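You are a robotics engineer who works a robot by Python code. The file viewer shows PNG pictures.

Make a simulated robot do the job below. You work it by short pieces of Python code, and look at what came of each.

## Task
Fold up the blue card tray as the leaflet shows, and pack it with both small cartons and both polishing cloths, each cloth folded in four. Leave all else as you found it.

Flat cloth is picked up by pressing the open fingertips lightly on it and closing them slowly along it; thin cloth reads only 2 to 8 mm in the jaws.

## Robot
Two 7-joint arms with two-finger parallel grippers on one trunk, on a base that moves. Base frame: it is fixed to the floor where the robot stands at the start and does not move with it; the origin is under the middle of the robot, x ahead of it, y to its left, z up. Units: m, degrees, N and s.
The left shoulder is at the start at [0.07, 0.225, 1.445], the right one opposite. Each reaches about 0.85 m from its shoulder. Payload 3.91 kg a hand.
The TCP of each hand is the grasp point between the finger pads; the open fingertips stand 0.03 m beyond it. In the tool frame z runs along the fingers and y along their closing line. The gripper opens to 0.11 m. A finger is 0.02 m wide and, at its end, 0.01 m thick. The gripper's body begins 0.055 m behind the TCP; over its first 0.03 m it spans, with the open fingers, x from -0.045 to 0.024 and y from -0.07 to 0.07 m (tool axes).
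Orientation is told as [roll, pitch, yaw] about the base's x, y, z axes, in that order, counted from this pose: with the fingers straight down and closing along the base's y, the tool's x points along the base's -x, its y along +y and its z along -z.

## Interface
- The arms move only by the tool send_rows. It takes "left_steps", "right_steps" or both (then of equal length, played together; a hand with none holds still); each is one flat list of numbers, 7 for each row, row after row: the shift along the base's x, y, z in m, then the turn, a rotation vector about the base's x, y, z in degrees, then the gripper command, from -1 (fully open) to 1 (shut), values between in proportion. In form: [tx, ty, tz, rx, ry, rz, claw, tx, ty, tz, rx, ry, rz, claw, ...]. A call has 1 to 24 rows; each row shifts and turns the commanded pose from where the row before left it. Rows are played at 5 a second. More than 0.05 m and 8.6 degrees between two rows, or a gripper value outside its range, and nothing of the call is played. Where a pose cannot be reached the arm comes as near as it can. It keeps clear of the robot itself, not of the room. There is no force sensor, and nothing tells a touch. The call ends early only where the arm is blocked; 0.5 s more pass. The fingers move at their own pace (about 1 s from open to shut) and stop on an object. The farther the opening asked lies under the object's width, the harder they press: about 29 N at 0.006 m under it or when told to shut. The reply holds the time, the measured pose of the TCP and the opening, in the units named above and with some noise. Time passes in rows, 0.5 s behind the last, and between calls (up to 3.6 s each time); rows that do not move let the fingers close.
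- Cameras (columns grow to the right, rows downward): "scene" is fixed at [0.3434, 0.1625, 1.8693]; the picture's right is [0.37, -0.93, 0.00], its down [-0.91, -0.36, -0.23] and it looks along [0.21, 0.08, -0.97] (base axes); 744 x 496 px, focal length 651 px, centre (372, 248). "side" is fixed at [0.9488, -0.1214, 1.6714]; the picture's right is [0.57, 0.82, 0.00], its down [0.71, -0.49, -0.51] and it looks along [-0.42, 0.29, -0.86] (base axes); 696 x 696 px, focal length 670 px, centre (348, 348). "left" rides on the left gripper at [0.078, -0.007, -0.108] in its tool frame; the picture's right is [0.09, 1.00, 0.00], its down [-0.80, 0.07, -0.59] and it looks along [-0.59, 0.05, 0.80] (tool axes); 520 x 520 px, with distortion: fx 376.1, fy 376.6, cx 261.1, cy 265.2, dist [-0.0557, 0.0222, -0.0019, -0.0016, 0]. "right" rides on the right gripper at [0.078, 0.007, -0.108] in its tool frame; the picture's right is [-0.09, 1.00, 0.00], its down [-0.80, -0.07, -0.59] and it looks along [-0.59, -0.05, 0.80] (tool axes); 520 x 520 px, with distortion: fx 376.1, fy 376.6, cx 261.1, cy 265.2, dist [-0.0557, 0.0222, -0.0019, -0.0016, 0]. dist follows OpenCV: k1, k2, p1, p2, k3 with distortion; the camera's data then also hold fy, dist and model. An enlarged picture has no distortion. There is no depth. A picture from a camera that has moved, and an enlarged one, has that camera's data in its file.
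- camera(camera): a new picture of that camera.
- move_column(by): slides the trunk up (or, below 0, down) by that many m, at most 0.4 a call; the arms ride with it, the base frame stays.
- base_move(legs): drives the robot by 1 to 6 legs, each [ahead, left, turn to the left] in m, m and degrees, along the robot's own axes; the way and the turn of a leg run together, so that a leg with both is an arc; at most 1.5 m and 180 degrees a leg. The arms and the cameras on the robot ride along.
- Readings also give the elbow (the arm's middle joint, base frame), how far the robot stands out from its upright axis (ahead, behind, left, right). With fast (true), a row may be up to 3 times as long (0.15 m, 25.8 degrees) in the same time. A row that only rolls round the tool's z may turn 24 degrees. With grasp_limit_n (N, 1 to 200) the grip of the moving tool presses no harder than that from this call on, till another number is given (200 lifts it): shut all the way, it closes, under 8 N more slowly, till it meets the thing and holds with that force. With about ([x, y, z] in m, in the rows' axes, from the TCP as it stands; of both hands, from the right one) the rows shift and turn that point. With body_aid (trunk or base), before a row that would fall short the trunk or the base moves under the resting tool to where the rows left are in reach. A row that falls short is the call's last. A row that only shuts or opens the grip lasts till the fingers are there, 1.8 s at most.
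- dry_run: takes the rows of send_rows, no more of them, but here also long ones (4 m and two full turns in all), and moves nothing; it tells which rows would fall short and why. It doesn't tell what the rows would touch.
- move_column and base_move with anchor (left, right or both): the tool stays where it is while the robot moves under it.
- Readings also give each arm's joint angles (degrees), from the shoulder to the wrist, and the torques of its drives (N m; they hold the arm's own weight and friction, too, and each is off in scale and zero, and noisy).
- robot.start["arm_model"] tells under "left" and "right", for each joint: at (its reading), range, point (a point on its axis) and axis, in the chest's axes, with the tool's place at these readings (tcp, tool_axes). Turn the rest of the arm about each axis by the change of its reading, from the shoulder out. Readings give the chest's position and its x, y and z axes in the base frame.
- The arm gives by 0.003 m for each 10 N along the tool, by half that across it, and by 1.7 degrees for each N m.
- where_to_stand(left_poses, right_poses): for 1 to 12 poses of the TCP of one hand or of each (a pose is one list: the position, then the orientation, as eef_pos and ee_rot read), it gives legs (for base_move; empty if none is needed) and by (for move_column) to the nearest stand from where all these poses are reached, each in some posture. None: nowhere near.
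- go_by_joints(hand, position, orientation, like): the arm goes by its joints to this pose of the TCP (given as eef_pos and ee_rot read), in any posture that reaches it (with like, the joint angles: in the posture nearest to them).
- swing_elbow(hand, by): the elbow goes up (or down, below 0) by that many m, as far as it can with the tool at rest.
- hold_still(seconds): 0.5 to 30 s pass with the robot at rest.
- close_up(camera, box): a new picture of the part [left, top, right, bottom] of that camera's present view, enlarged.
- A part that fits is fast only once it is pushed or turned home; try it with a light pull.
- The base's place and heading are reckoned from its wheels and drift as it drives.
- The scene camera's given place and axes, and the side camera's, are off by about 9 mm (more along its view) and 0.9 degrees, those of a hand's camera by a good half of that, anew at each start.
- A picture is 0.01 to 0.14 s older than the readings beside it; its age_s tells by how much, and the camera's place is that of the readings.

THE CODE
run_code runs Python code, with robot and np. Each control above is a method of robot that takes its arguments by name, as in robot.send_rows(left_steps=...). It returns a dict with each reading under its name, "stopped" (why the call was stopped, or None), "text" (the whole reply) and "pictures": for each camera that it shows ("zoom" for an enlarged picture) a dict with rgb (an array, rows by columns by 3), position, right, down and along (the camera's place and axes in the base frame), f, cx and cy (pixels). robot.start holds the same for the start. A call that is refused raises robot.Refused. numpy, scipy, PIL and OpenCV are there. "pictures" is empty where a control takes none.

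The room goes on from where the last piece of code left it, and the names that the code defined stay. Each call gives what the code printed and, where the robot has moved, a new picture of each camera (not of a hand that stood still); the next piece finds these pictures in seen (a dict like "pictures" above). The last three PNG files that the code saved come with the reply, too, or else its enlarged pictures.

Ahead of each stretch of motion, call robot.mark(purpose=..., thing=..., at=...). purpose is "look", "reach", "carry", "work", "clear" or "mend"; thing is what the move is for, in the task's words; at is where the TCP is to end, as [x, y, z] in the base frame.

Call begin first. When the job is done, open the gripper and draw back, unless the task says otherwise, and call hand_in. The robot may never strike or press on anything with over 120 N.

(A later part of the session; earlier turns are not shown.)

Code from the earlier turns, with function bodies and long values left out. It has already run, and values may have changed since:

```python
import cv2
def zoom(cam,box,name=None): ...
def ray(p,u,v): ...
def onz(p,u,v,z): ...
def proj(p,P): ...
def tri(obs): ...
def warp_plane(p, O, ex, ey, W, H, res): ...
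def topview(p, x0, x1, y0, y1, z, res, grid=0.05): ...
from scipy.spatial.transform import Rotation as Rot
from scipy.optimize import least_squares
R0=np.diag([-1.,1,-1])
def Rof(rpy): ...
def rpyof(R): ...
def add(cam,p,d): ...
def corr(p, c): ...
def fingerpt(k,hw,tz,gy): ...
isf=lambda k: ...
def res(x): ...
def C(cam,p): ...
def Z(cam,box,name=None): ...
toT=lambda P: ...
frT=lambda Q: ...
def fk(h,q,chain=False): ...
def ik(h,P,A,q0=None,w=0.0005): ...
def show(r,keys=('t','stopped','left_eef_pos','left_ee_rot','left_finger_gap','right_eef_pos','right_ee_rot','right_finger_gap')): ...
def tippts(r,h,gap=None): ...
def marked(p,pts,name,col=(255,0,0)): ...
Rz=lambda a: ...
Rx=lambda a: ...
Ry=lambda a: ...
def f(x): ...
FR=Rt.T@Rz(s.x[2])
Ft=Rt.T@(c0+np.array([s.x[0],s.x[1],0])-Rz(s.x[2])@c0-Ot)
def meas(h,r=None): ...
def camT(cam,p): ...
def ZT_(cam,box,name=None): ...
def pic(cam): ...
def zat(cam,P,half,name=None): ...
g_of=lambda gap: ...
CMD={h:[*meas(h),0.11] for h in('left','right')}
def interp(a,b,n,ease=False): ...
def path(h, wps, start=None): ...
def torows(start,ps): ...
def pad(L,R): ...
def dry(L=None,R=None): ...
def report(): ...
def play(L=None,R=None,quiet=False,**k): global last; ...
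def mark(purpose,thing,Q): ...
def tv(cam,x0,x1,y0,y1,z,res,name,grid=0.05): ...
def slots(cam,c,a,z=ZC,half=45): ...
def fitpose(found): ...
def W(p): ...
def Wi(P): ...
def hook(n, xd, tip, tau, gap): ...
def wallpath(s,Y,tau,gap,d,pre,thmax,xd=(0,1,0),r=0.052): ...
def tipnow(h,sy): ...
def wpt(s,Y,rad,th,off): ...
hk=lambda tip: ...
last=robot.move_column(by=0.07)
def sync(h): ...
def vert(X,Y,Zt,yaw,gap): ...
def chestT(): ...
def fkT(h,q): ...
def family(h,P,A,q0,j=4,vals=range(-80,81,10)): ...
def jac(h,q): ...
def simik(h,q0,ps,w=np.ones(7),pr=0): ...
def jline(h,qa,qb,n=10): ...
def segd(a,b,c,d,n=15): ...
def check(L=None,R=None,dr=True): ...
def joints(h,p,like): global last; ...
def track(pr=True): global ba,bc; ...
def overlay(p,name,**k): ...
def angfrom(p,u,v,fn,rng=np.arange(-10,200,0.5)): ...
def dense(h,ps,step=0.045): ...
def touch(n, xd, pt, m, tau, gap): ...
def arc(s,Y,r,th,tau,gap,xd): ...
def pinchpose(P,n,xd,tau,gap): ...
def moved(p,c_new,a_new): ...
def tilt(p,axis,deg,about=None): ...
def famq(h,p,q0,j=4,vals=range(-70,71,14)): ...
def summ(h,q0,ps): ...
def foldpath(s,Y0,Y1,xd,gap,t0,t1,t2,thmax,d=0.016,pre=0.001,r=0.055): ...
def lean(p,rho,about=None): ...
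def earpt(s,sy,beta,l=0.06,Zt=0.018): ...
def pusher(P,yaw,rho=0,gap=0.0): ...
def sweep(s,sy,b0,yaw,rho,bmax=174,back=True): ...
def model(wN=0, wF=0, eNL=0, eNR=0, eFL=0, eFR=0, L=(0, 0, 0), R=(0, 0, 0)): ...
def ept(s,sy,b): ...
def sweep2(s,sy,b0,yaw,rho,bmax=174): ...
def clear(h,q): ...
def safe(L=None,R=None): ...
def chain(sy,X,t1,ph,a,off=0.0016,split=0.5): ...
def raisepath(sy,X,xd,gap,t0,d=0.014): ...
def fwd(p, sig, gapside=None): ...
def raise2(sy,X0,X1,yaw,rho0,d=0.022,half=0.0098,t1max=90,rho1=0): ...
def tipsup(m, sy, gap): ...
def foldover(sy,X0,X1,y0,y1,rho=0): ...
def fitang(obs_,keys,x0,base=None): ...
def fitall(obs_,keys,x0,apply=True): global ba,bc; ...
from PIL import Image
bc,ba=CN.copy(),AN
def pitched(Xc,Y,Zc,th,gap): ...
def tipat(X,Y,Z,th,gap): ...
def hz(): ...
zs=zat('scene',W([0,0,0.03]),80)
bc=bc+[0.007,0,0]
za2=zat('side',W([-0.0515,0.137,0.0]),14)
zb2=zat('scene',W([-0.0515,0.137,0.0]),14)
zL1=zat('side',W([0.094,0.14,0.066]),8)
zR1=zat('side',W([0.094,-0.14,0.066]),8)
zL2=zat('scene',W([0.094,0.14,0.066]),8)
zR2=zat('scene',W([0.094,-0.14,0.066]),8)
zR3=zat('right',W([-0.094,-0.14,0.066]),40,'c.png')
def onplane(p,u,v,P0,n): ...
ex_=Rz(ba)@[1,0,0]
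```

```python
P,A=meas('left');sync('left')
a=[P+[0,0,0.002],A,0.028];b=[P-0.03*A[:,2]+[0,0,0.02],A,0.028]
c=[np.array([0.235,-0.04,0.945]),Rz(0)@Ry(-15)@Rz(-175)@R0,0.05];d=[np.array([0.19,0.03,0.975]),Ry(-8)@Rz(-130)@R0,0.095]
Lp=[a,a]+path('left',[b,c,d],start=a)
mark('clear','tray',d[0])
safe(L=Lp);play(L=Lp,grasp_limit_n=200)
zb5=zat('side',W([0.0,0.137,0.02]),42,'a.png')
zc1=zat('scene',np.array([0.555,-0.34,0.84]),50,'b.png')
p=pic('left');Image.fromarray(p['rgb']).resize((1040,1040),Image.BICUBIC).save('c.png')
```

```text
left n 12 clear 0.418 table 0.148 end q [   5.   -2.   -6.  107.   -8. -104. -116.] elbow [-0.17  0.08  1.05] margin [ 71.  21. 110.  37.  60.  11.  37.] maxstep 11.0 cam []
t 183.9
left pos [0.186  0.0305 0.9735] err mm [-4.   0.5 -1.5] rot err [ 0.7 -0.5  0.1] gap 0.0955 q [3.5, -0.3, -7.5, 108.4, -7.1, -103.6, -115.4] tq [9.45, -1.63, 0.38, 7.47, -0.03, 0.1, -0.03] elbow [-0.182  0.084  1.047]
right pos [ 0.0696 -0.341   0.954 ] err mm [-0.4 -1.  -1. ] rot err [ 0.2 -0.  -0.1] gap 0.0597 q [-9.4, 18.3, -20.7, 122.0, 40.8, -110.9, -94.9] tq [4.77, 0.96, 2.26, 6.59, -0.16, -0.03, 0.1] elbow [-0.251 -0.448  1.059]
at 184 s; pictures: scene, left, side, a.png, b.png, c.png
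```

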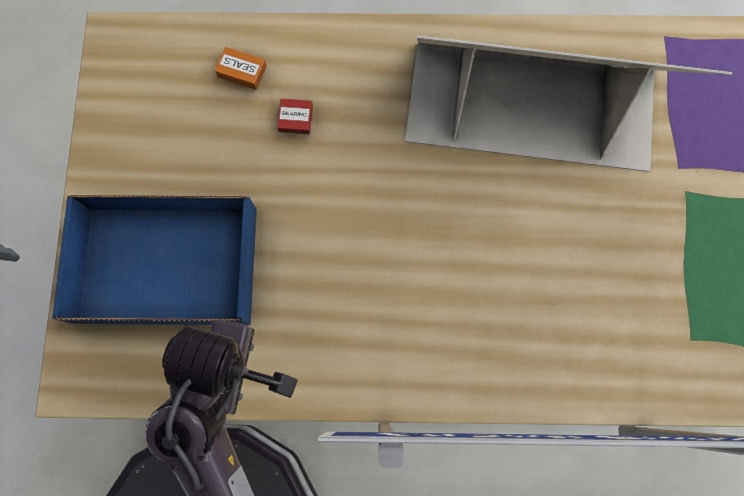

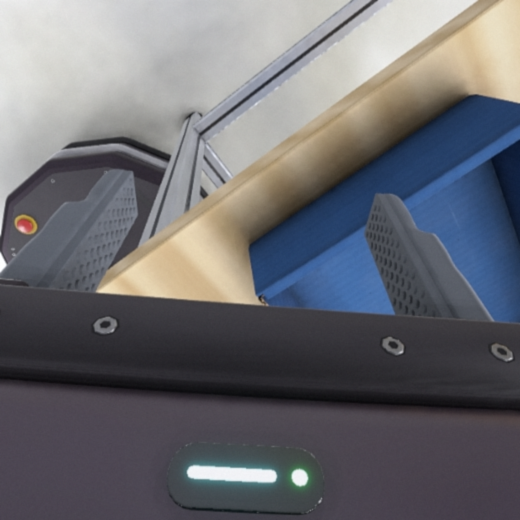

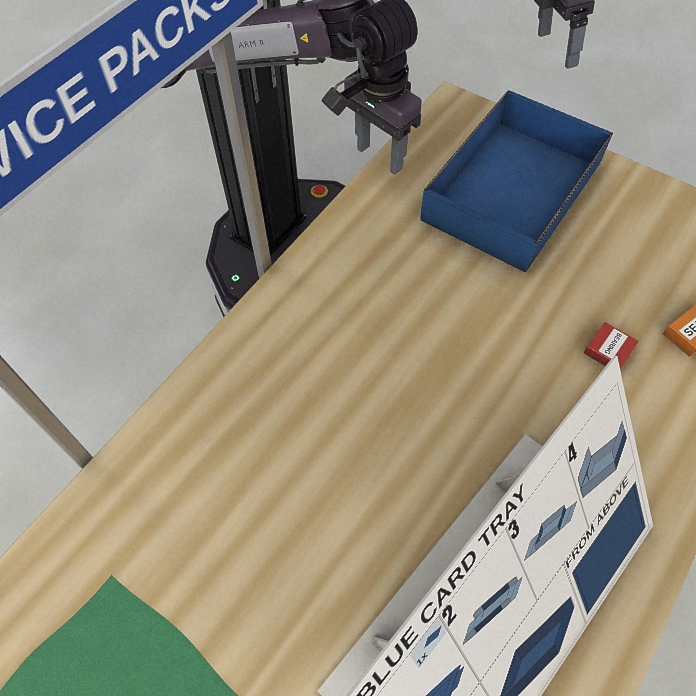

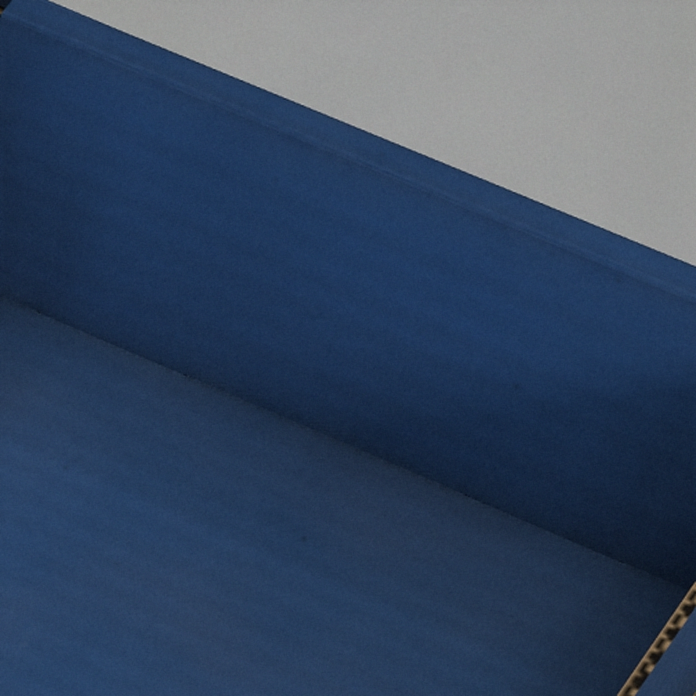

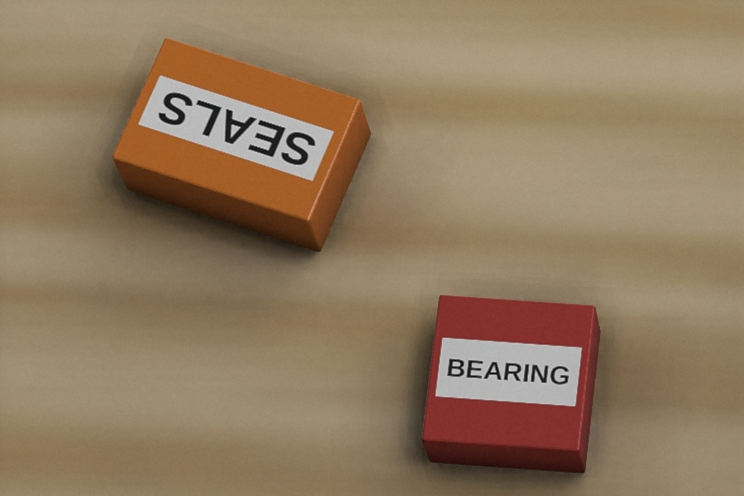

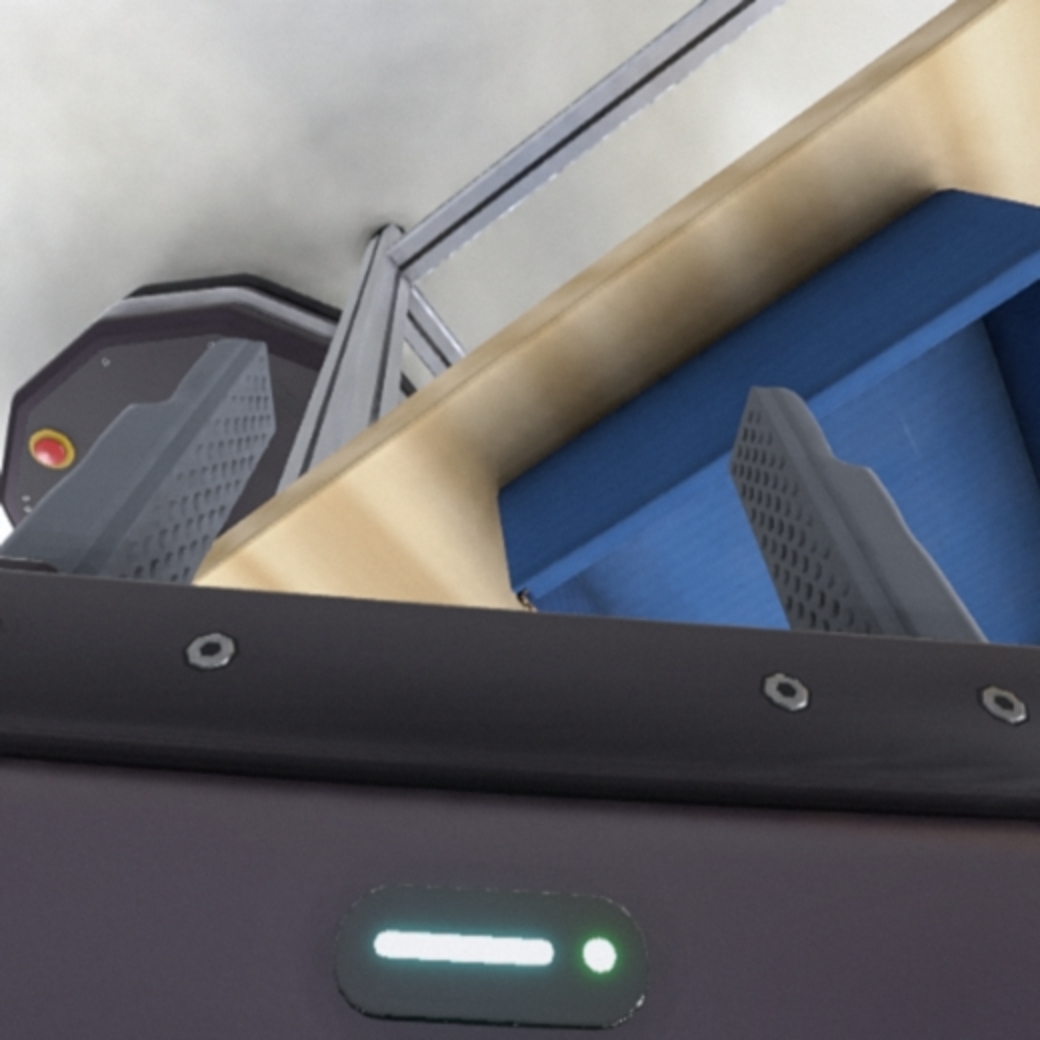

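```python
ZT0=0.8198
def boxfit(p,top,bot):
    # top: 4 uv; bot: {index:uv}
    hs=[]
    for i,uv in bot.items():
        B=onz(p,*uv,ZT0);o,d=ray(p,*top[i]);t=((B-o)[:2]@d[:2])/(d[:2]@d[:2]);hs.append((o+d*t)[2]-ZT0)
    h=np.mean(hs);C=np.array([onz(p,*uv,ZT0+h) for uv in top]);c=C.mean(0)
    e1=(C[0]-C[1]+C[3]-C[2])/2;e2=(C[0]-C[3]+C[1]-C[2])/2
    print('h',np.round(hs,4),'centre',c.round(4),'len',np.linalg.norm(e1).round(4),np.linalg.norm(e2).round(4),'angle of e1 from +V',(np.degrees(np.arctan2(e1[1],e1[0]))-90).round(1),np.degrees(np.arctan2(e2[1],e2[0])).round(1))
    return c,h,e1,e2
OR=boxfit(zc1,[(165,39),(361,100),(309,220),(113,159)],{1:(371,133),2:(320,251),3:(128,191)})
RD=boxfit(zc1,[(440,296),(596,307),(580,450),(422,439)],{1:(600,332),2:(586,472),3:(430,461)})
def robT():
    x,y,hd=last['robot x, y, heading'];P=FR@np.array([x,y,0])+Ft
    return P[0],P[1],hd+np.degrees(np.arctan2(FR[1,0],FR[0,0]))
print(robT())
ru,rv,rh=robT()
ims=[]
for cam,P_,half in (('side',np.array([ru,rv,0.15]),95),('scene',np.array([ru+0.1,rv,0.15]),90)):
    p=zat(cam,P_,half);im=p['rgb'].copy()
    for r,col in((0.26,(255,255,0)),(0.29,(255,0,0))):
        uv=proj(p,[[ru+r*np.cos(t),rv+r*np.sin(t),0.1] for t in np.linspace(0,2*np.pi,90)])
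        cv2.polylines(im,[uv.round().astype(np.int32)],True,col,1,cv2.LINE_AA)
    ims.append(im)
p=pic('left');im=p['rgb'].copy()
for r,col in((0.26,(255,255,0)),(0.29,(255,0,0))):
    uv=proj(p,[[ru+r*np.cos(t),rv+r*np.sin(t),0.1] for t in np.linspace(0,2*np.pi,90)])
    cv2.polylines(im,[uv.round().astype(np.int32)],True,col,1,cv2.LINE_AA)
for i,n in zip(ims+[im],'abc'): Image.fromarray(i).save(n+'.png')
print(onz(p,195,113,0.0))
```

```text
h [0.0229 0.0229 0.0229] centre [ 0.5993 -0.2898  0.8427] len 0.0742 0.0492 angle of e1 from +V -18.1 -18.4
h [0.0194 0.0189 0.0187] centre [ 0.5093 -0.3891  0.8388] len 0.0547 0.0538 angle of e1 from +V -3.8 -4.0
(np.float64(-0.2889955217202115), np.float64(-0.13638258482769072), np.float64(-0.1460603555960951))
[ 0.0683 -0.0151  0.    ]
at 184 s; pictures: a.png, b.png, c.png
```

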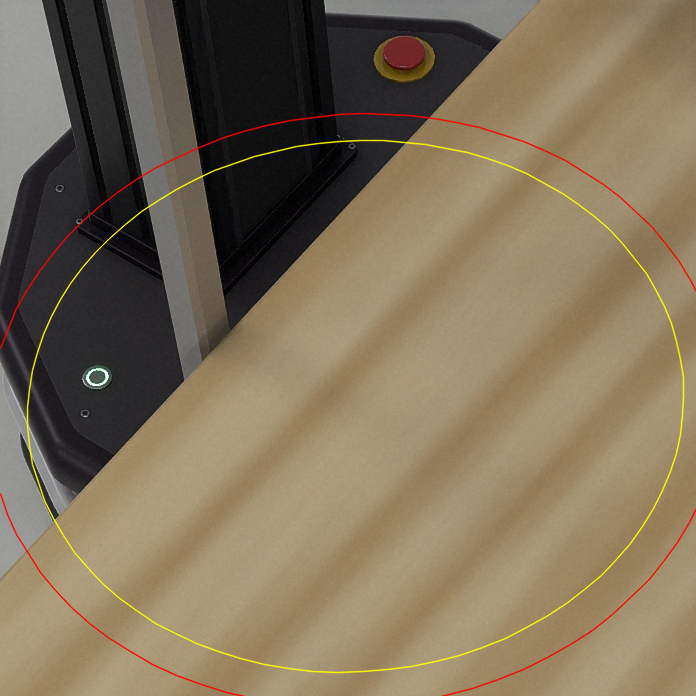

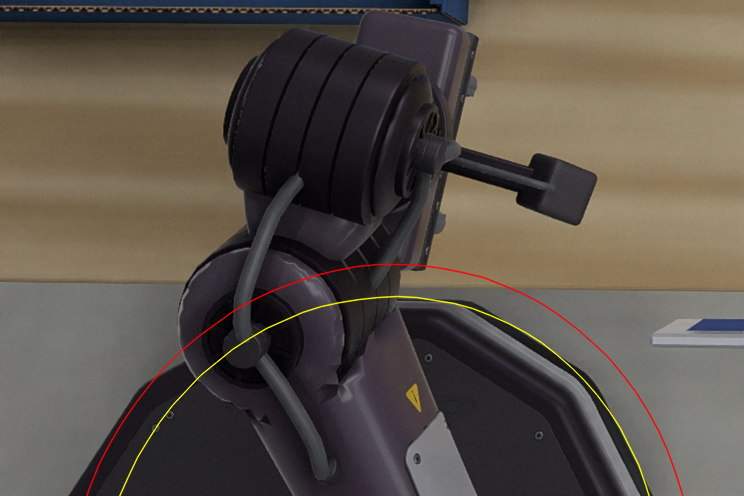

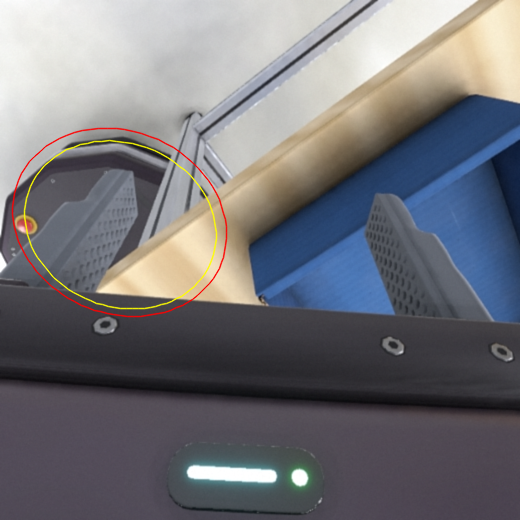

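```python
from contextlib import contextmanager
sync('left');sync('right')
@contextmanager
def stand(U,V,hd,dz=0.0):
    global FR,Ft
    F0,t0,C0=FR.copy(),Ft.copy(),{h:list(CMD[h]) for h in CMD}
    u,v,h_=robT();D=Rz(hd-h_);t=np.array([U,V,dz])-D@np.array([u,v,0])
    FR=D@F0;Ft=D@t0+t
    for h in CMD: CMD[h]=[D@C0[h][0]+t,D@C0[h][1],C0[h][2]]
    try: yield
    finally:
        FR,Ft=F0,t0
        for h in CMD: CMD[h]=C0[h]
def TP(U,V,Zt,yaw,gap,pitch=0,hd=0):
    # fingertip centre at (U,V, Zt above the table), T-yaw, fingers leaning by pitch toward heading hd
    R_=Rz(hd)@Ry(-pitch)@Rz(yaw-hd)@R0
    return [np.array([U,V,ZT0+Zt])-0.03*R_[:,2],R_,gap]
zs=zat('scene',W([0,0,0.03]),80)
fitall([(zs,(0.098,-0.1435,0.068),0,*proj(zs,W([0.098,-0.1435,0.068]))[0])],[],[],apply=False)
overlay(zs,'a.png')
def cartonplan():
    o=OR[0];r=RD[0];yo=-180-18.2;yr=-180-3.9
    do=W([0.0961-0.0246-0.004,0.068,0]);dr=W([0.0961-0.027-0.004,-0.068,0]);yt=ba-180
    S=[]
    S.append(path('left',[TP(r[0]-0.02,r[1]+0.08,0.09,yr,0.08),TP(r[0],r[1],0.04,yr,0.08),TP(r[0],r[1],0.004,yr,0.08)]))
    S.append(path('left',[TP(r[0]-0.02,r[1]+0.02,0.06,yr,0),TP(0.42,-0.32,0.095,yr,0),TP(dr[0],dr[1],0.095,yt,0),TP(dr[0],dr[1],0.007,yt,0)],start=S[-1][-1]))
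    S.append(path('left',[TP(dr[0],dr[1],0.09,yt,0.08),TP(0.52,-0.27,0.09,yo,0.1),TP(o[0],o[1],0.04,yo,0.1),TP(o[0],o[1],0.005,yo,0.1)],start=S[-1][-1]))
    S.append(path('left',[TP(o[0]-0.03,o[1]+0.02,0.06,yo,0),TP(0.45,-0.19,0.095,yo,0),TP(do[0],do[1],0.095,yt,0),TP(do[0],do[1],0.008,yt,0)],start=S[-1][-1]))
    return S
for st in ((0.42,0.305,-115,0),(0.42,0.305,-122,0),(0.46,0.305,-122,0)):
    with stand(*st):
        print(st,CMD['left'][0].round(3),CMD['right'][0].round(3))
        q=last['left_joint angles']
        for ps in cartonplan(): print('  L',len(ps),summ('left',q,ps));q=simik('left',q,ps)[-1]
        g=W([0,0.14,0]);ps=path('right',[TP(g[0],g[1],0.10,ba,0.03),TP(g[0],g[1],0.02,ba,0.03)])
        print('  R',len(ps),summ('right',last['right_joint angles'],ps))
```

```text
shift [0. 0. 0.] {} [0. 0.]
(0.42, 0.305, -115, 0) [ 0.372 -0.196  0.973] [0.084 0.066 0.954]
  L 12 q0 [   4    0   -8  108   -7 -104 -115] end [ 35   8  14  46   9 -82 -93] J2 0..8 J6 -104..-82 J5 -5..13 margin 11 clear 0.12 step 12
  L 12 q0 [ 35   8  14  46   9 -82 -93] end [ 23  -6 -11  65  20 -88 -72] J2 -6..7 J6 -103..-88 J5 10..22 margin 12 clear 0.13 step 9
  L 13 q0 [ 23  -6 -11  65  20 -88 -72] end [  10    5   24   80    7  -92 -114] J2 -4..5 J6 -105..-92 J5 7..22 margin 10 clear 0.22 step 6
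  L 13 q0 [  10    5   24   80    7  -92 -114] end [  2   0 -27  91  21 -94 -60] J2 0..5 J6 -108..-94 J5 8..22 margin 7 clear 0.23 step 9
  R 7 q0 [  -9   18  -21  122   41 -111  -95] end [   4    0  -41   92   27  -96 -101] J2 0..17 J6 -111..-96 J5 27..38 margin 4 clear 0.44 step 7
(0.42, 0.305, -122, 0) [ 0.311 -0.187  0.973] [0.057 0.108 0.954]
  L 13 q0 [   4    0   -8  108   -7 -104 -115] end [ 28  11  22  55  10 -85 -96] J2 0..11 J6 -105..-85 J5 -5..14 margin 10 clear 0.12 step 10
  L 12 q0 [ 28  11  22  55  10 -85 -96] end [ 17  -2  -6  73  21 -90 -73] J2 -2..10 J6 -105..-90 J5 11..22 margin 10 clear 0.13 step 8
  L 13 q0 [ 17  -2  -6  73  21 -90 -73] end [   6    4   34   85    8  -92 -118] J2 -0..5 J6 -106..-92 J5 8..23 margin 9 clear 0.22 step 7
  L 13 q0 [   6    4   34   85    8  -92 -118] end [ -3   2 -20  97  21 -94 -59] J2 2..7 J6 -108..-94 J5 9..22 margin 7 clear 0.23 step 10
  R 9 q0 [  -9   18  -21  122   41 -111  -95] end [   7   -4  -45   87   24  -95 -101] J2 -4..17 J6 -111..-95 J5 24..38 margin 4 clear 0.44 step 7
(0.46, 0.305, -122, 0) [ 0.351 -0.187  0.973] [0.097 0.108 0.954]
  L 13 q0 [   4    0   -8  108   -7 -104 -115] end [ 30   9  18  53  10 -84 -92] J2 0..10 J6 -104..-84 J5 -5..15 margin 11 clear 0.12 step 11
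  L 12 q0 [ 30   9  18  53  10 -84 -92] end [ 22  -4  -8  66  22 -88 -70] J2 -4..8 J6 -103..-88 J5 12..23 margin 12 clear 0.13 step 8
  L 13 q0 [ 22  -4  -8  66  22 -88 -70] end [   6    4   28   85    9  -92 -113] J2 -3..5 J6 -106..-92 J5 9..23 margin 9 clear 0.22 step 6
  L 13 q0 [   6    4   28   85    9  -92 -113] end [  3   0 -24  91  23 -94 -57] J2 0..6 J6 -108..-94 J5 10..24 margin 7 clear 0.23 step 9
  R 8 q0 [  -9   18  -21  122   41 -111  -95] end [   7   -3  -39   87   24  -95 -106] J2 -3..17 J6 -111..-95 J5 24..38 margin 4 clear 0.44 step 7
at 184 s; pictures: a.png
```

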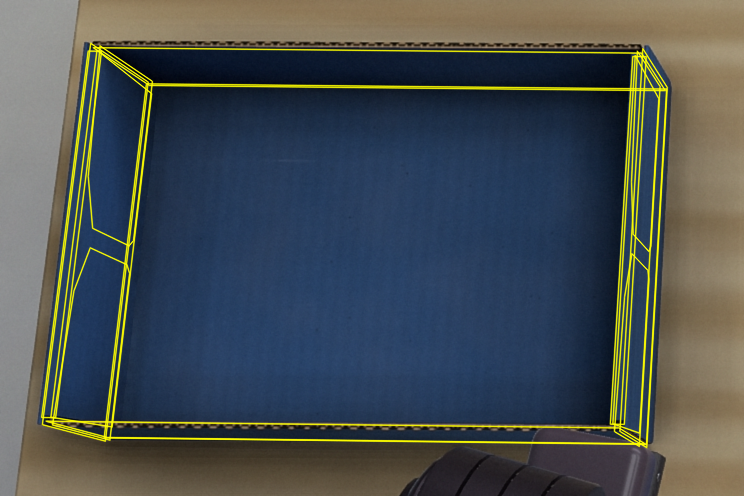

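```python
def legsfor(wps,show=True):
    u,v,h_=robT();legs=[];pts=[]
    for U,V,H in wps:
        th=np.radians(H-h_);d=Rz(-h_-np.degrees(th)/2)@np.array([U-u,V-v,0]);s=1 if abs(th)<1e-6 else (th/2)/np.sin(th/2)
        legs.append([float(d[0]*s),float(d[1]*s),float(H-h_)])
        x=np.array([u,v,0.])
        for k in range(20):
            x=x+Rz(h_+(H-h_)*(k+.5)/20)@d*s/20;pts.append([x[0],x[1],h_+(H-h_)*(k+1)/20])
        u,v,h_=U,V,H
    pts=np.array(pts)
    dd=np.hypot(np.maximum(0,np.maximum(-pts[:,0],pts[:,0]-0.717)),np.maximum(0,np.maximum(pts[:,1],VEND-pts[:,1])))
    if show: print('legs',np.round(legs,3).tolist(),'min dist to table',dd.min().round(3))
    return legs,pts
VEND=-1.48
def drive(wps):
    global last
    legs,_=legsfor(wps);u,v,h_=robT();rel={}
    for h in CMD: 
        P,A=meas(h);rel[h]=(A.T@(CMD[h][0]-P),A.T@CMD[h][1])
    last=robot.base_move(legs=legs)
    for h in CMD:
        P,A=meas(h);CMD[h]=[P+A@rel[h][0],A@rel[h][1],CMD[h][2]]
    print('stopped',last['stopped'],'t',last['t'],'at',np.round(robT(),3));report()
    if last['stopped']: print(last['text'])
mark('reach','small cartons',TP(RD[0][0],RD[0][1],0.004,0,0)[0])
drive([(-0.32,0.0,0),(0.0,0.32,-90),(0.42,0.305,-120)])
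```

```text
legs [[-0.031, 0.136, 0.146], [-0.0, 0.503, -90.0], [-0.095, 0.414, -30.0]] min dist to table 0.291
stopped None t 191.7 at [   0.417    0.331 -116.146]
left pos [ 0.3587 -0.1695  0.9737] err mm [0. 0. 0.] rot err [-0.  0. -0.] gap 0.0955 q [3.5, -0.3, -7.5, 108.4, -7.1, -103.6, -115.3] tq [10.08, -0.97, 0.4, 7.14, 0.04, 0.17, 0.02] elbow [0.568 0.137 1.047]
right pos [0.0762 0.0975 0.9541] err mm [0. 0. 0.] rot err [ 0. -0. -0.] gap 0.0597 q [-9.4, 18.3, -20.7, 122.0, 40.8, -110.8, -94.9] tq [5.33, 1.09, 2.3, 6.41, -0.18, -0.06, 0.11] elbow [0.12  0.432 1.059]
at 192 s; pictures: scene, right, left, side
```

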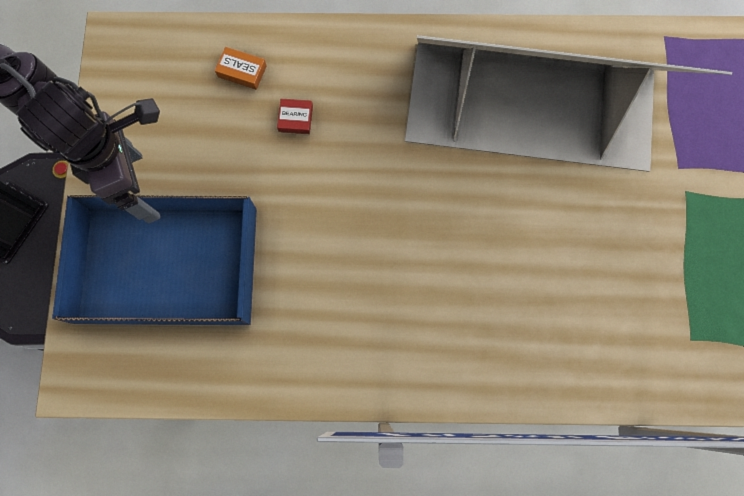

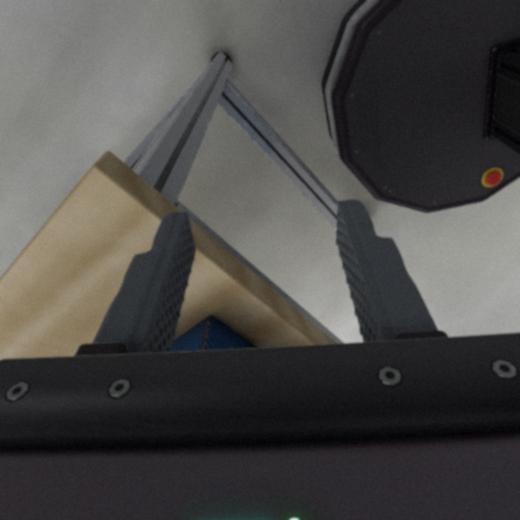

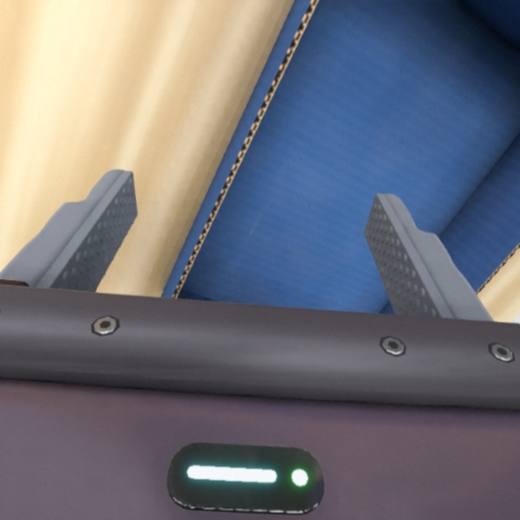

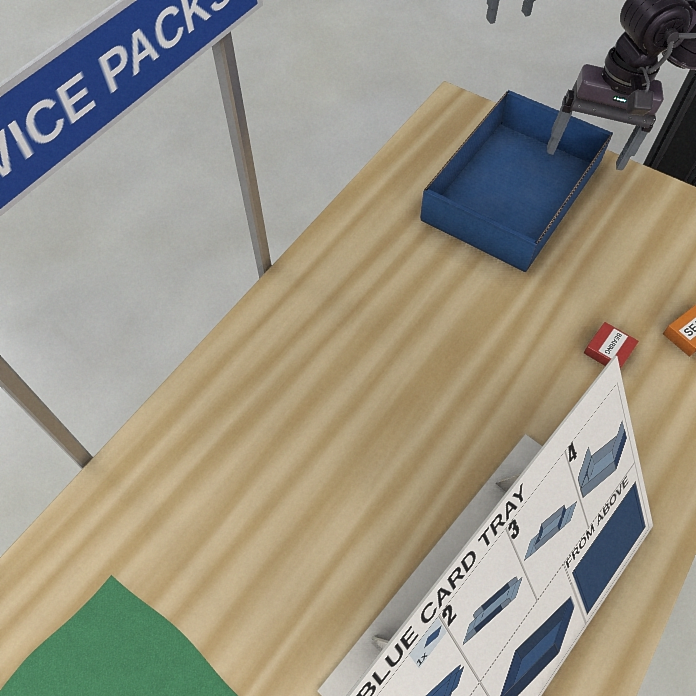

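```python
tl={k:FR@v+Ft for k,v in tippts(last,'left').items()};tr={k:FR@v+Ft for k,v in tippts(last,'right').items()}
d1=zat('side',np.mean(list(tl.values()),0),55);marked(d1,list(tl.values()),'a.png')
d2=zat('side',np.mean(list(tr.values()),0),35);d3=zat('scene',tl[(1,1)],25)
marked(d2,list(tr.values()),'b.png');marked(d3,list(tl.values()),'c.png')
Image.fromarray(np.hstack([np.array(Image.open('b.png'))[:496],np.array(Image.open('c.png'))])).save('b.png')
zr=ZT_('left',[400,0,520,120],'c.png')
print({k:proj(d1,v)[0].round() for k,v in tl.items()},{k:proj(d2,v)[0].round() for k,v in tr.items()},{k:proj(d3,v)[0].round() for k,v in tl.items()})
print(proj(zr,[W([x,-0.135,0]) for x in(0.07,0.033,-0.033,-0.07)]).round())
```

```text
{(1, 1): array([150., 336.]), (1, -1): array([550., 421.]), (-1, 1): array([149., 287.]), (-1, -1): array([544., 370.])} {(1, 1): array([478., 117.]), (1, -1): array([179., 186.]), (-1, 1): array([526., 176.]), (-1, -1): array([225., 245.])} {(1, 1): array([381., 252.]), (1, -1): array([ 204., -276.]), (-1, 1): array([265., 305.]), (-1, -1): array([  92., -225.])}
[[  88. -219.]
 [ 271.  -54.]
 [ 552.  201.]
 [ 688.  325.]]
at 192 s; pictures: a.png, b.png, c.png
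```

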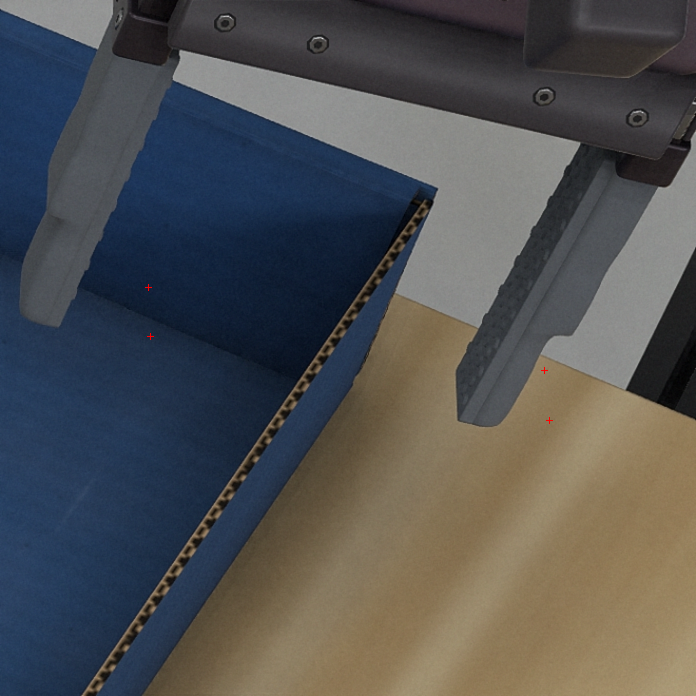

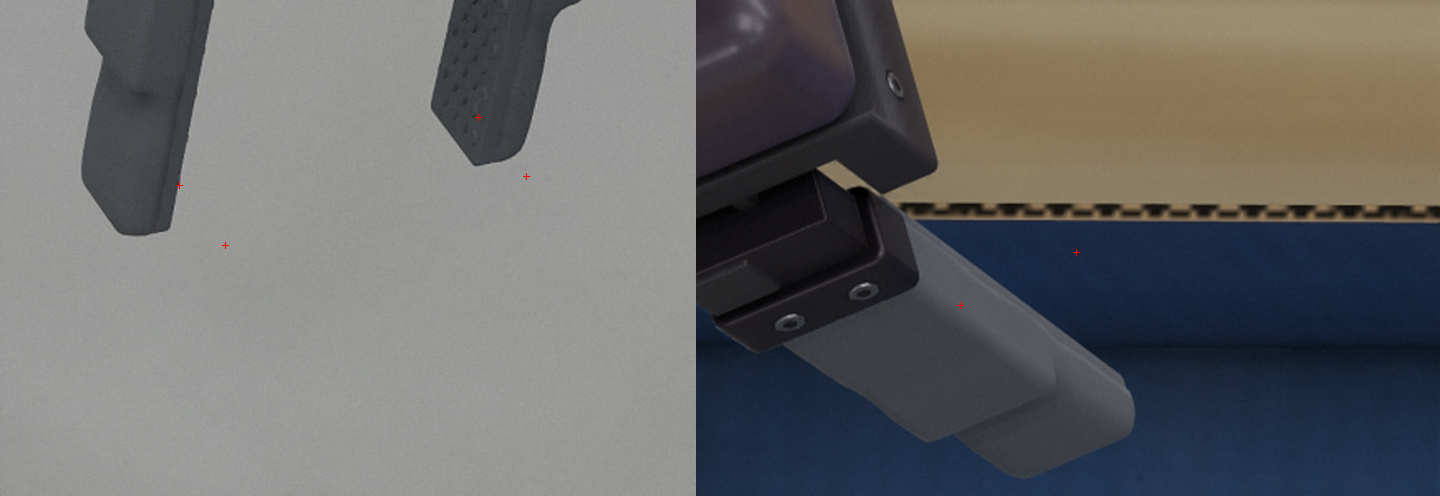

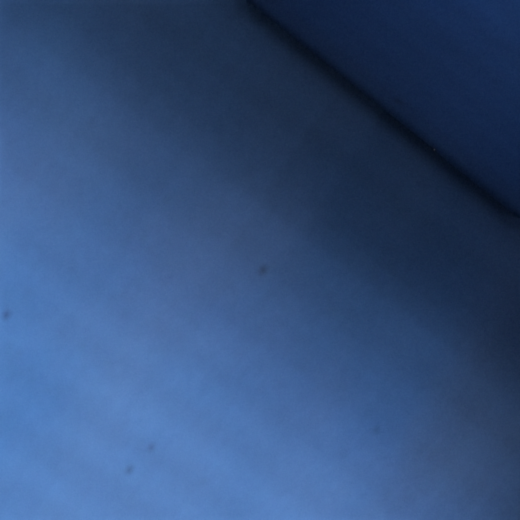

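```python
def shiftframe(dx,dy,da,c):
    global FR,Ft
    D=Rz(da);t=np.array([dx,dy,0])+c-D@c
    FR=D@FR;Ft=D@Ft+t
    for h in CMD: CMD[h]=[D@CMD[h][0]+t,D@CMD[h][1],CMD[h][2]]
def refit(obs_):
    c=np.mean([o[1] for o in obs_],0);c[2]=0
    def f(x): return np.concatenate([(proj(p,Rz(x[2])@(P-c)+c+[x[0]/1e3,x[1]/1e3,0])[0]-[u,v])*np.linalg.norm(p['position']-P)/p['f']*1000 for p,P,u,v in obs_])
    s=least_squares(f,[0,0,0]);print('drift mm,deg',s.x.round(2),'res mm',s.fun.round(1));shiftframe(s.x[0]/1e3,s.x[1]/1e3,s.x[2],c)
refit([(d1,tl[(1,1)],59,326),(d1,tl[(1,-1)],461,421),(d1,tl[(-1,-1)],456,370),(d2,tr[(1,1)],432,106),(d2,tr[(-1,1)],476,165),(d2,tr[(-1,-1)],169,229)])
print(np.round(robT(),3))
overlay(pic('left'),'a.png')
p=pic('right');marked(p,[[0,0,ZT0],[0.05,0,ZT0],[0,-0.05,ZT0],W([-0.098,0.1451,-0.003])],'b.png')
q=last['left_joint angles']
for ps in cartonplan(): print('  L',len(ps),summ('left',q,ps));q=simik('left',q,ps)[-1]
```

```text
drift mm,deg [-13.86  -6.3   -1.8 ] res mm [ 0.3  0.2 -0.6 -0.4  0.2 -0.1 -0.1  0.2 -0.1  0.2  0.3  0. ]
[   0.414    0.319 -117.949]
  L 13 q0 [   4    0   -8  108   -7 -104 -115] end [ 35  11  17  45   9 -82 -94] J2 0..11 J6 -104..-82 J5 -5..13 margin 11 clear 0.12 step 12
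  L 12 q0 [ 35  11  17  45   9 -82 -94] end [ 22  -4  -8  66  20 -89 -74] J2 -4..9 J6 -103..-88 J5 10..22 margin 12 clear 0.13 step 10
  L 13 q0 [ 22  -4  -8  66  20 -89 -74] end [  11    6   29   79    7  -91 -116] J2 -3..7 J6 -105..-91 J5 7..22 margin 10 clear 0.22 step 6
  L 13 q0 [  11    6   29   79    7  -91 -116] end [  1   1 -22  93  22 -94 -61] J2 1..5 J6 -108..-94 J5 8..22 margin 7 clear 0.23 step 9
at 192 s; pictures: a.png, b.png
```

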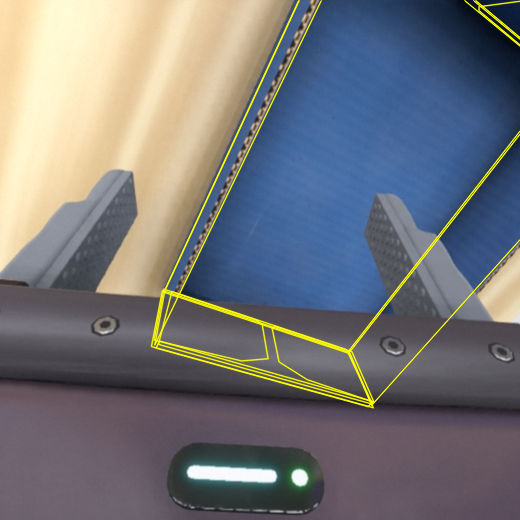

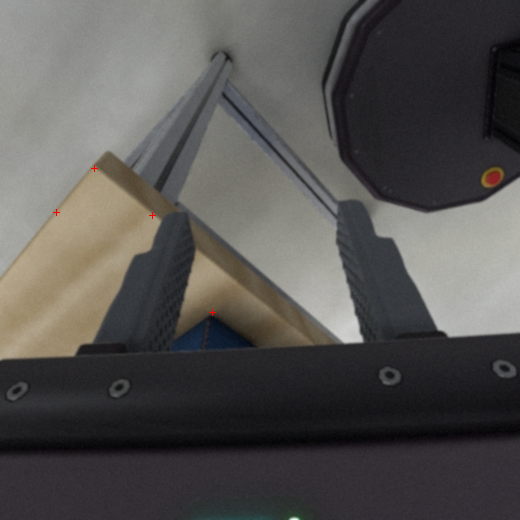

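```python
def smooth(h,wps,step=0.04,start=None,slow_end=True,rad=0.04):
    # waypoints [P,R,gap]; corner-rounded path, sampled by length, slowing at both ends
    cur=start or CMD[h];W_=[cur]+[list(w) for w in wps];fine=[cur]
    for a,b in zip(W_[:-1],W_[1:]):
        ang=np.degrees(Rot.from_matrix(b[1]@a[1].T).magnitude());L=max(np.linalg.norm(b[0]-a[0]),ang/8.0*step)
        fine+=interp(a,b,max(1,int(round(L/0.002))))
    P=np.array([f[0] for f in fine]);n=len(P);k=int(rad/0.002/2);Q=P.copy()
    for i in range(n):
        m=min(k,i,n-1-i);Q[i]=P[i-m:i+m+1].mean(0)
    N=int(np.ceil((n-1)*0.002/step*1.22))+1
    t=np.linspace(0,1,N+1)[1:];s=0.6*t+0.4*(3*t*t-2*t**3)
    idx=np.round(s*(n-1)).astype(int)
    return [[Q[i],fine[i][1],fine[i][2]] for i in idx]
r=RD[0];yr=-183.9
Lp=smooth('left',[TP(r[0]-0.02,r[1]+0.05,0.075,yr,0.082),TP(r[0],r[1],0.05,yr,0.082),TP(r[0],r[1],0.03,yr,0.082)])
mark('reach','red carton',TP(r[0],r[1],0.005,yr,0)[0])
safe(L=Lp);play(L=Lp)
p=pic('left');c,h,e1,e2=RD
marked(p,[c+a*e1/2+b*e2/2 for a in(1,-1) for b in(1,-1)],'a.png')
```

```text
left n 14 clear 0.116 table 0.168 end q [ 34.  11.  17.  51.  10. -86. -95.] elbow [ 0.55 -0.03  1.11] margin [ 71.  23. 130.  37.  72.  12.  58.] maxstep 8.0 cam []
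t 195.4
left pos [ 0.5095 -0.3897  0.8795] err mm [ 0.2 -0.5 -0.3] rot err [-0.1  0.  -0. ] gap 0.0815 q [32.3, 10.6, 16.8, 53.8, 7.0, -87.3, -92.6] tq [15.71, 4.62, -0.01, 7.86, 0.01, 0.01, 0.03] elbow [ 0.553 -0.03   1.107]
right pos [0.0666 0.0955 0.954 ] err mm [ 0.  -0.4 -0.1] rot err [ 0.1 -0.1  0. ] gap 0.0597 q [-9.5, 18.4, -20.7, 122.1, 40.8, -110.8, -94.8] tq [5.13, 0.63, 2.23, 6.71, -0.16, -0.04, 0.11] elbow [0.12  0.43  1.059]
at 195 s; pictures: scene, left, side, a.png
```

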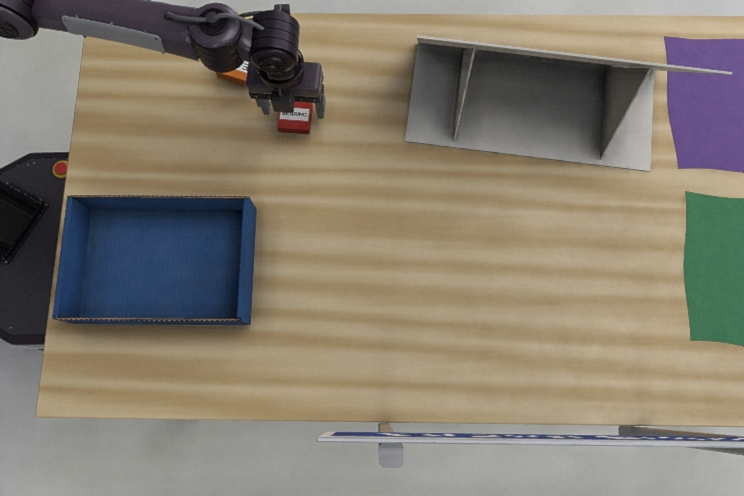

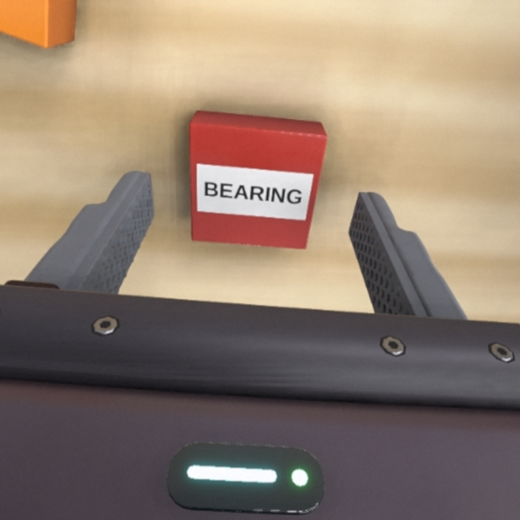

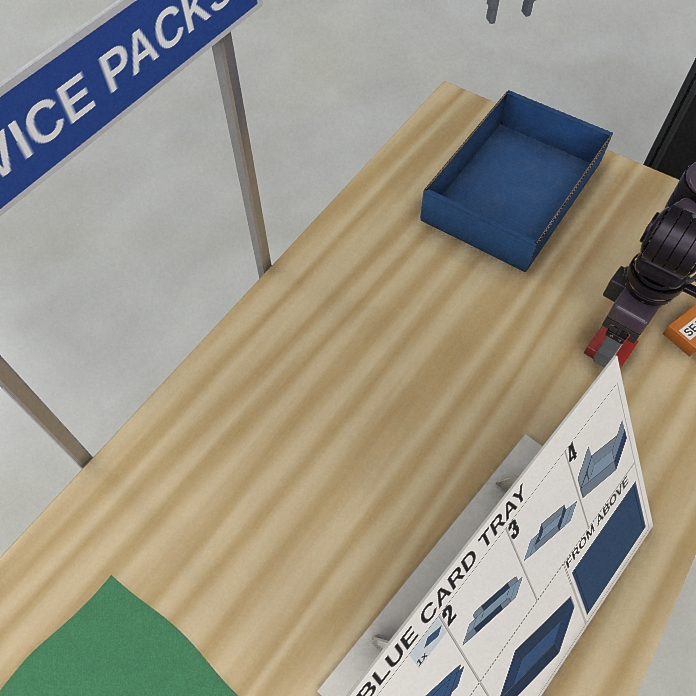

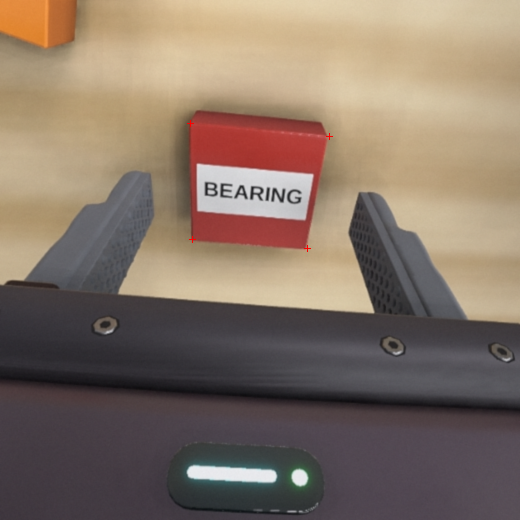

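```python
g=TP(r[0],r[1]+0.0005,0.005,yr,0.082)
play(L=interp(CMD['left'],g,3,ease=True)+[[g[0],g[1],0.0]],grasp_limit_n=15)
assert 0.048<last['left_finger_gap']<0.058
dr=W([0.0961-0.027-0.0045,-0.068,0]);yt=ba-180
Lp=smooth('left',[TP(r[0]-0.01,r[1]+0.01,0.05,yr,0),TP(0.43,-0.325,0.10,yr+1,0),TP(dr[0]+0.01,dr[1]-0.005,0.10,yt,0),TP(dr[0],dr[1],0.082,yt,0)])
mark('carry','red carton',TP(dr[0],dr[1],0.008,yt,0)[0])
safe(L=Lp);play(L=Lp)
p=pic('left');overlay(p,'a.png')
zr=zat('left',W([0.0,-0.135,0]),130,'b.png')
zat('scene',W([0.06,-0.07,0.06]),45,'c.png')
```

```text
t 198.4
left pos [ 0.5088 -0.3888  0.8544] err mm [-0.5 -0.2 -0.4] rot err [-0.2  0.  -0. ] gap 0.0546 q [33.0, 10.6, 17.2, 48.8, 6.2, -82.8, -92.1] tq [15.6, 4.4, 0.22, 7.26, 0.06, -0.14, 0.01] elbow [ 0.552 -0.033  1.109]
right pos [0.0666 0.0955 0.954 ] err mm [ 0.1 -0.5 -0.1] rot err [ 0.1 -0.1  0. ] gap 0.0597 q [-9.5, 18.3, -20.7, 122.1, 40.8, -110.8, -94.8] tq [4.83, 0.95, 2.22, 6.69, -0.17, -0.06, 0.11] elbow [0.12  0.43  1.059]
left n 11 clear 0.121 table 0.184 end q [  22.   -1.  -11.   78.   18. -101.  -70.] elbow [0.51 0.04 1.08] margin [ 88.  22. 130.  50.  66.  11.  80.] maxstep 6.0 cam []
t 201.8
left pos [ 0.3078 -0.2536  0.9317] err mm [-0.8 -0.6 -0.1] rot err [-0.1  0.  -0.1] gap 0.0546 q [22.4, -0.2, -12.2, 78.8, 22.5, -101.3, -72.7] tq [14.53, -1.32, 0.75, 8.1, 0.02, 0.03, 0.0] elbow [0.514 0.037 1.076]
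right pos [0.066  0.0959 0.9538] err mm [-0.6 -0.1 -0.3] rot err [ 0.  -0.1  0. ] gap 0.0597 q [-9.5, 18.3, -20.7, 122.1, 40.8, -110.8, -94.9] tq [4.84, 0.93, 2.22, 6.77, -0.16, -0.05, 0.11] elbow [0.121 0.43  1.059]
at 202 s; pictures: scene, left, side, a.png, b.png, c.png
```

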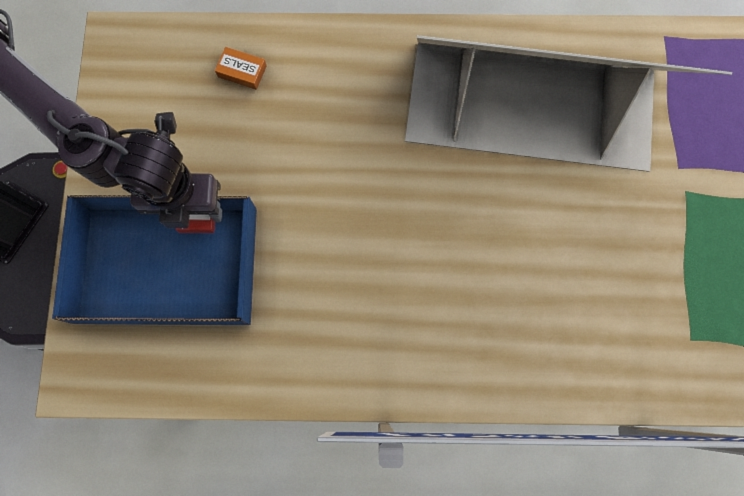

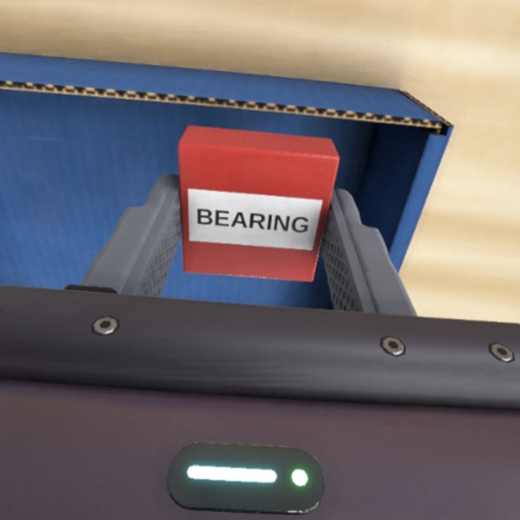

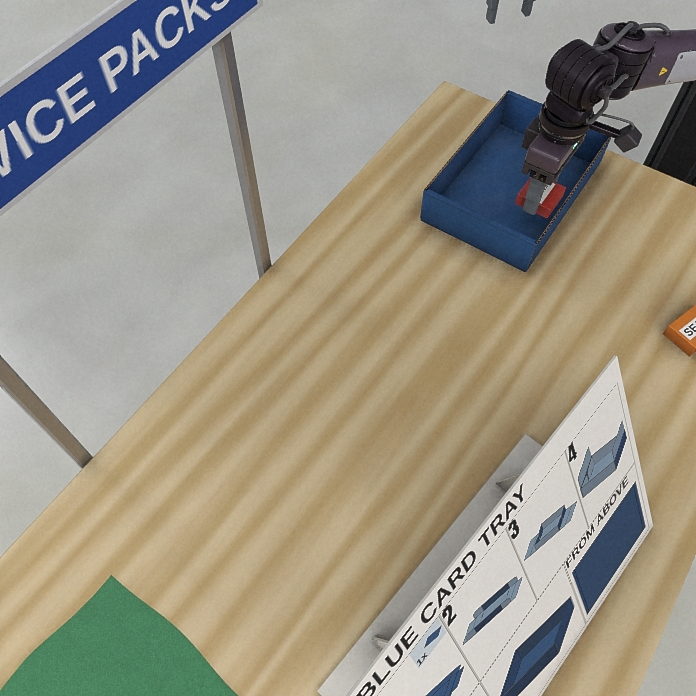

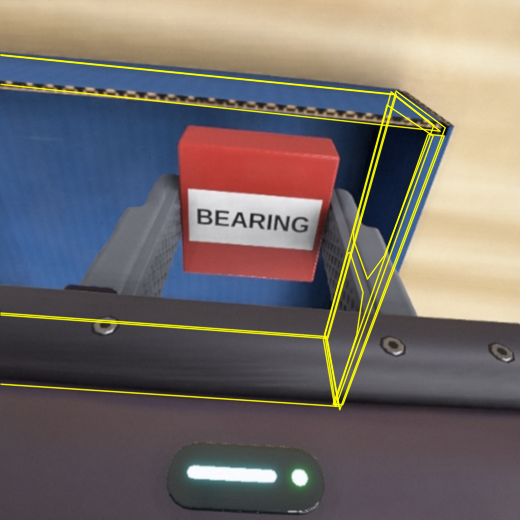

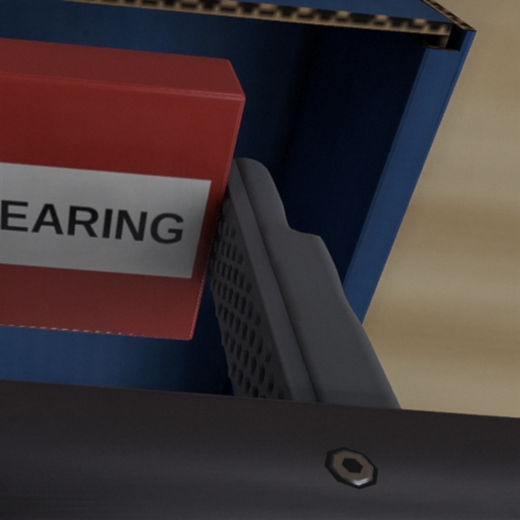

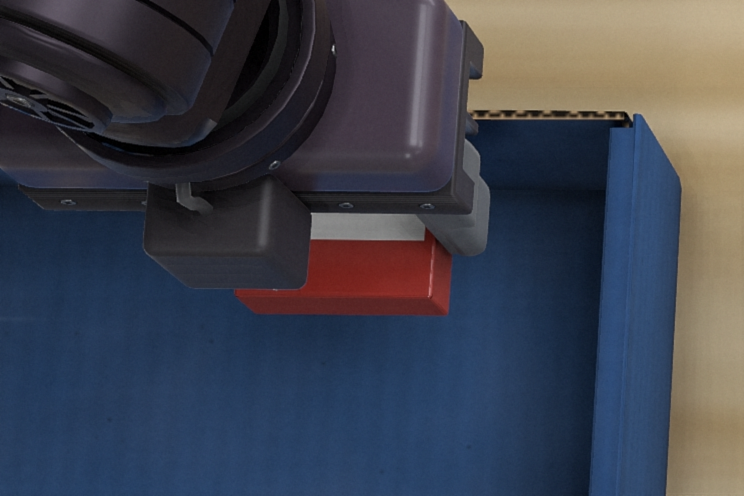

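```python
g=TP(dr[0]+0.0005,dr[1],0.0076,yt,0)
Lp=interp(CMD['left'],g,5,ease=True)+[[g[0],g[1],0.072]]
safe(L=Lp);play(L=Lp)
zr=zat('left',W([0.03,-0.135,0]),90)
im=np.clip((zr['rgb']/255.)**0.6*255*1.15,0,255).astype(np.uint8);zr2=dict(zr,rgb=im)
marked(zr2,[W([x,-0.133,0]) for x in(0.0705,0.0325,-0.0325,-0.0705)],'a.png')
zat('scene',W([0.06,-0.07,0.03]),45,'c.png')
```

```text
left n 6 clear 0.311 table 0.167 end q [ 22.  -4.  -8.  67.  21. -89. -74.] elbow [0.5  0.05 1.08] margin [ 88.  19. 136.  65.  62.  16.  98.] maxstep 3.0 cam []
t 203.5
left pos [ 0.3083 -0.253   0.8576] err mm [-0.8  0.   0.2] rot err [-0.  -0.1 -0. ] gap 0.0716 q [21.3, -3.4, -8.2, 67.7, 20.1, -89.1, -73.2] tq [14.39, -1.16, 0.23, 7.59, 0.03, -0.08, 0.02] elbow [0.503 0.049 1.074]
right pos [0.0658 0.0961 0.9538] err mm [-0.7  0.1 -0.3] rot err [ 0.  -0.1  0. ] gap 0.0597 q [-9.5, 18.3, -20.7, 122.0, 40.8, -110.7, -94.9] tq [5.2, 0.48, 2.25, 6.6, -0.18, -0.07, 0.11] elbow [0.121 0.43  1.059]
at 204 s; pictures: scene, left, side, a.png, c.png
```

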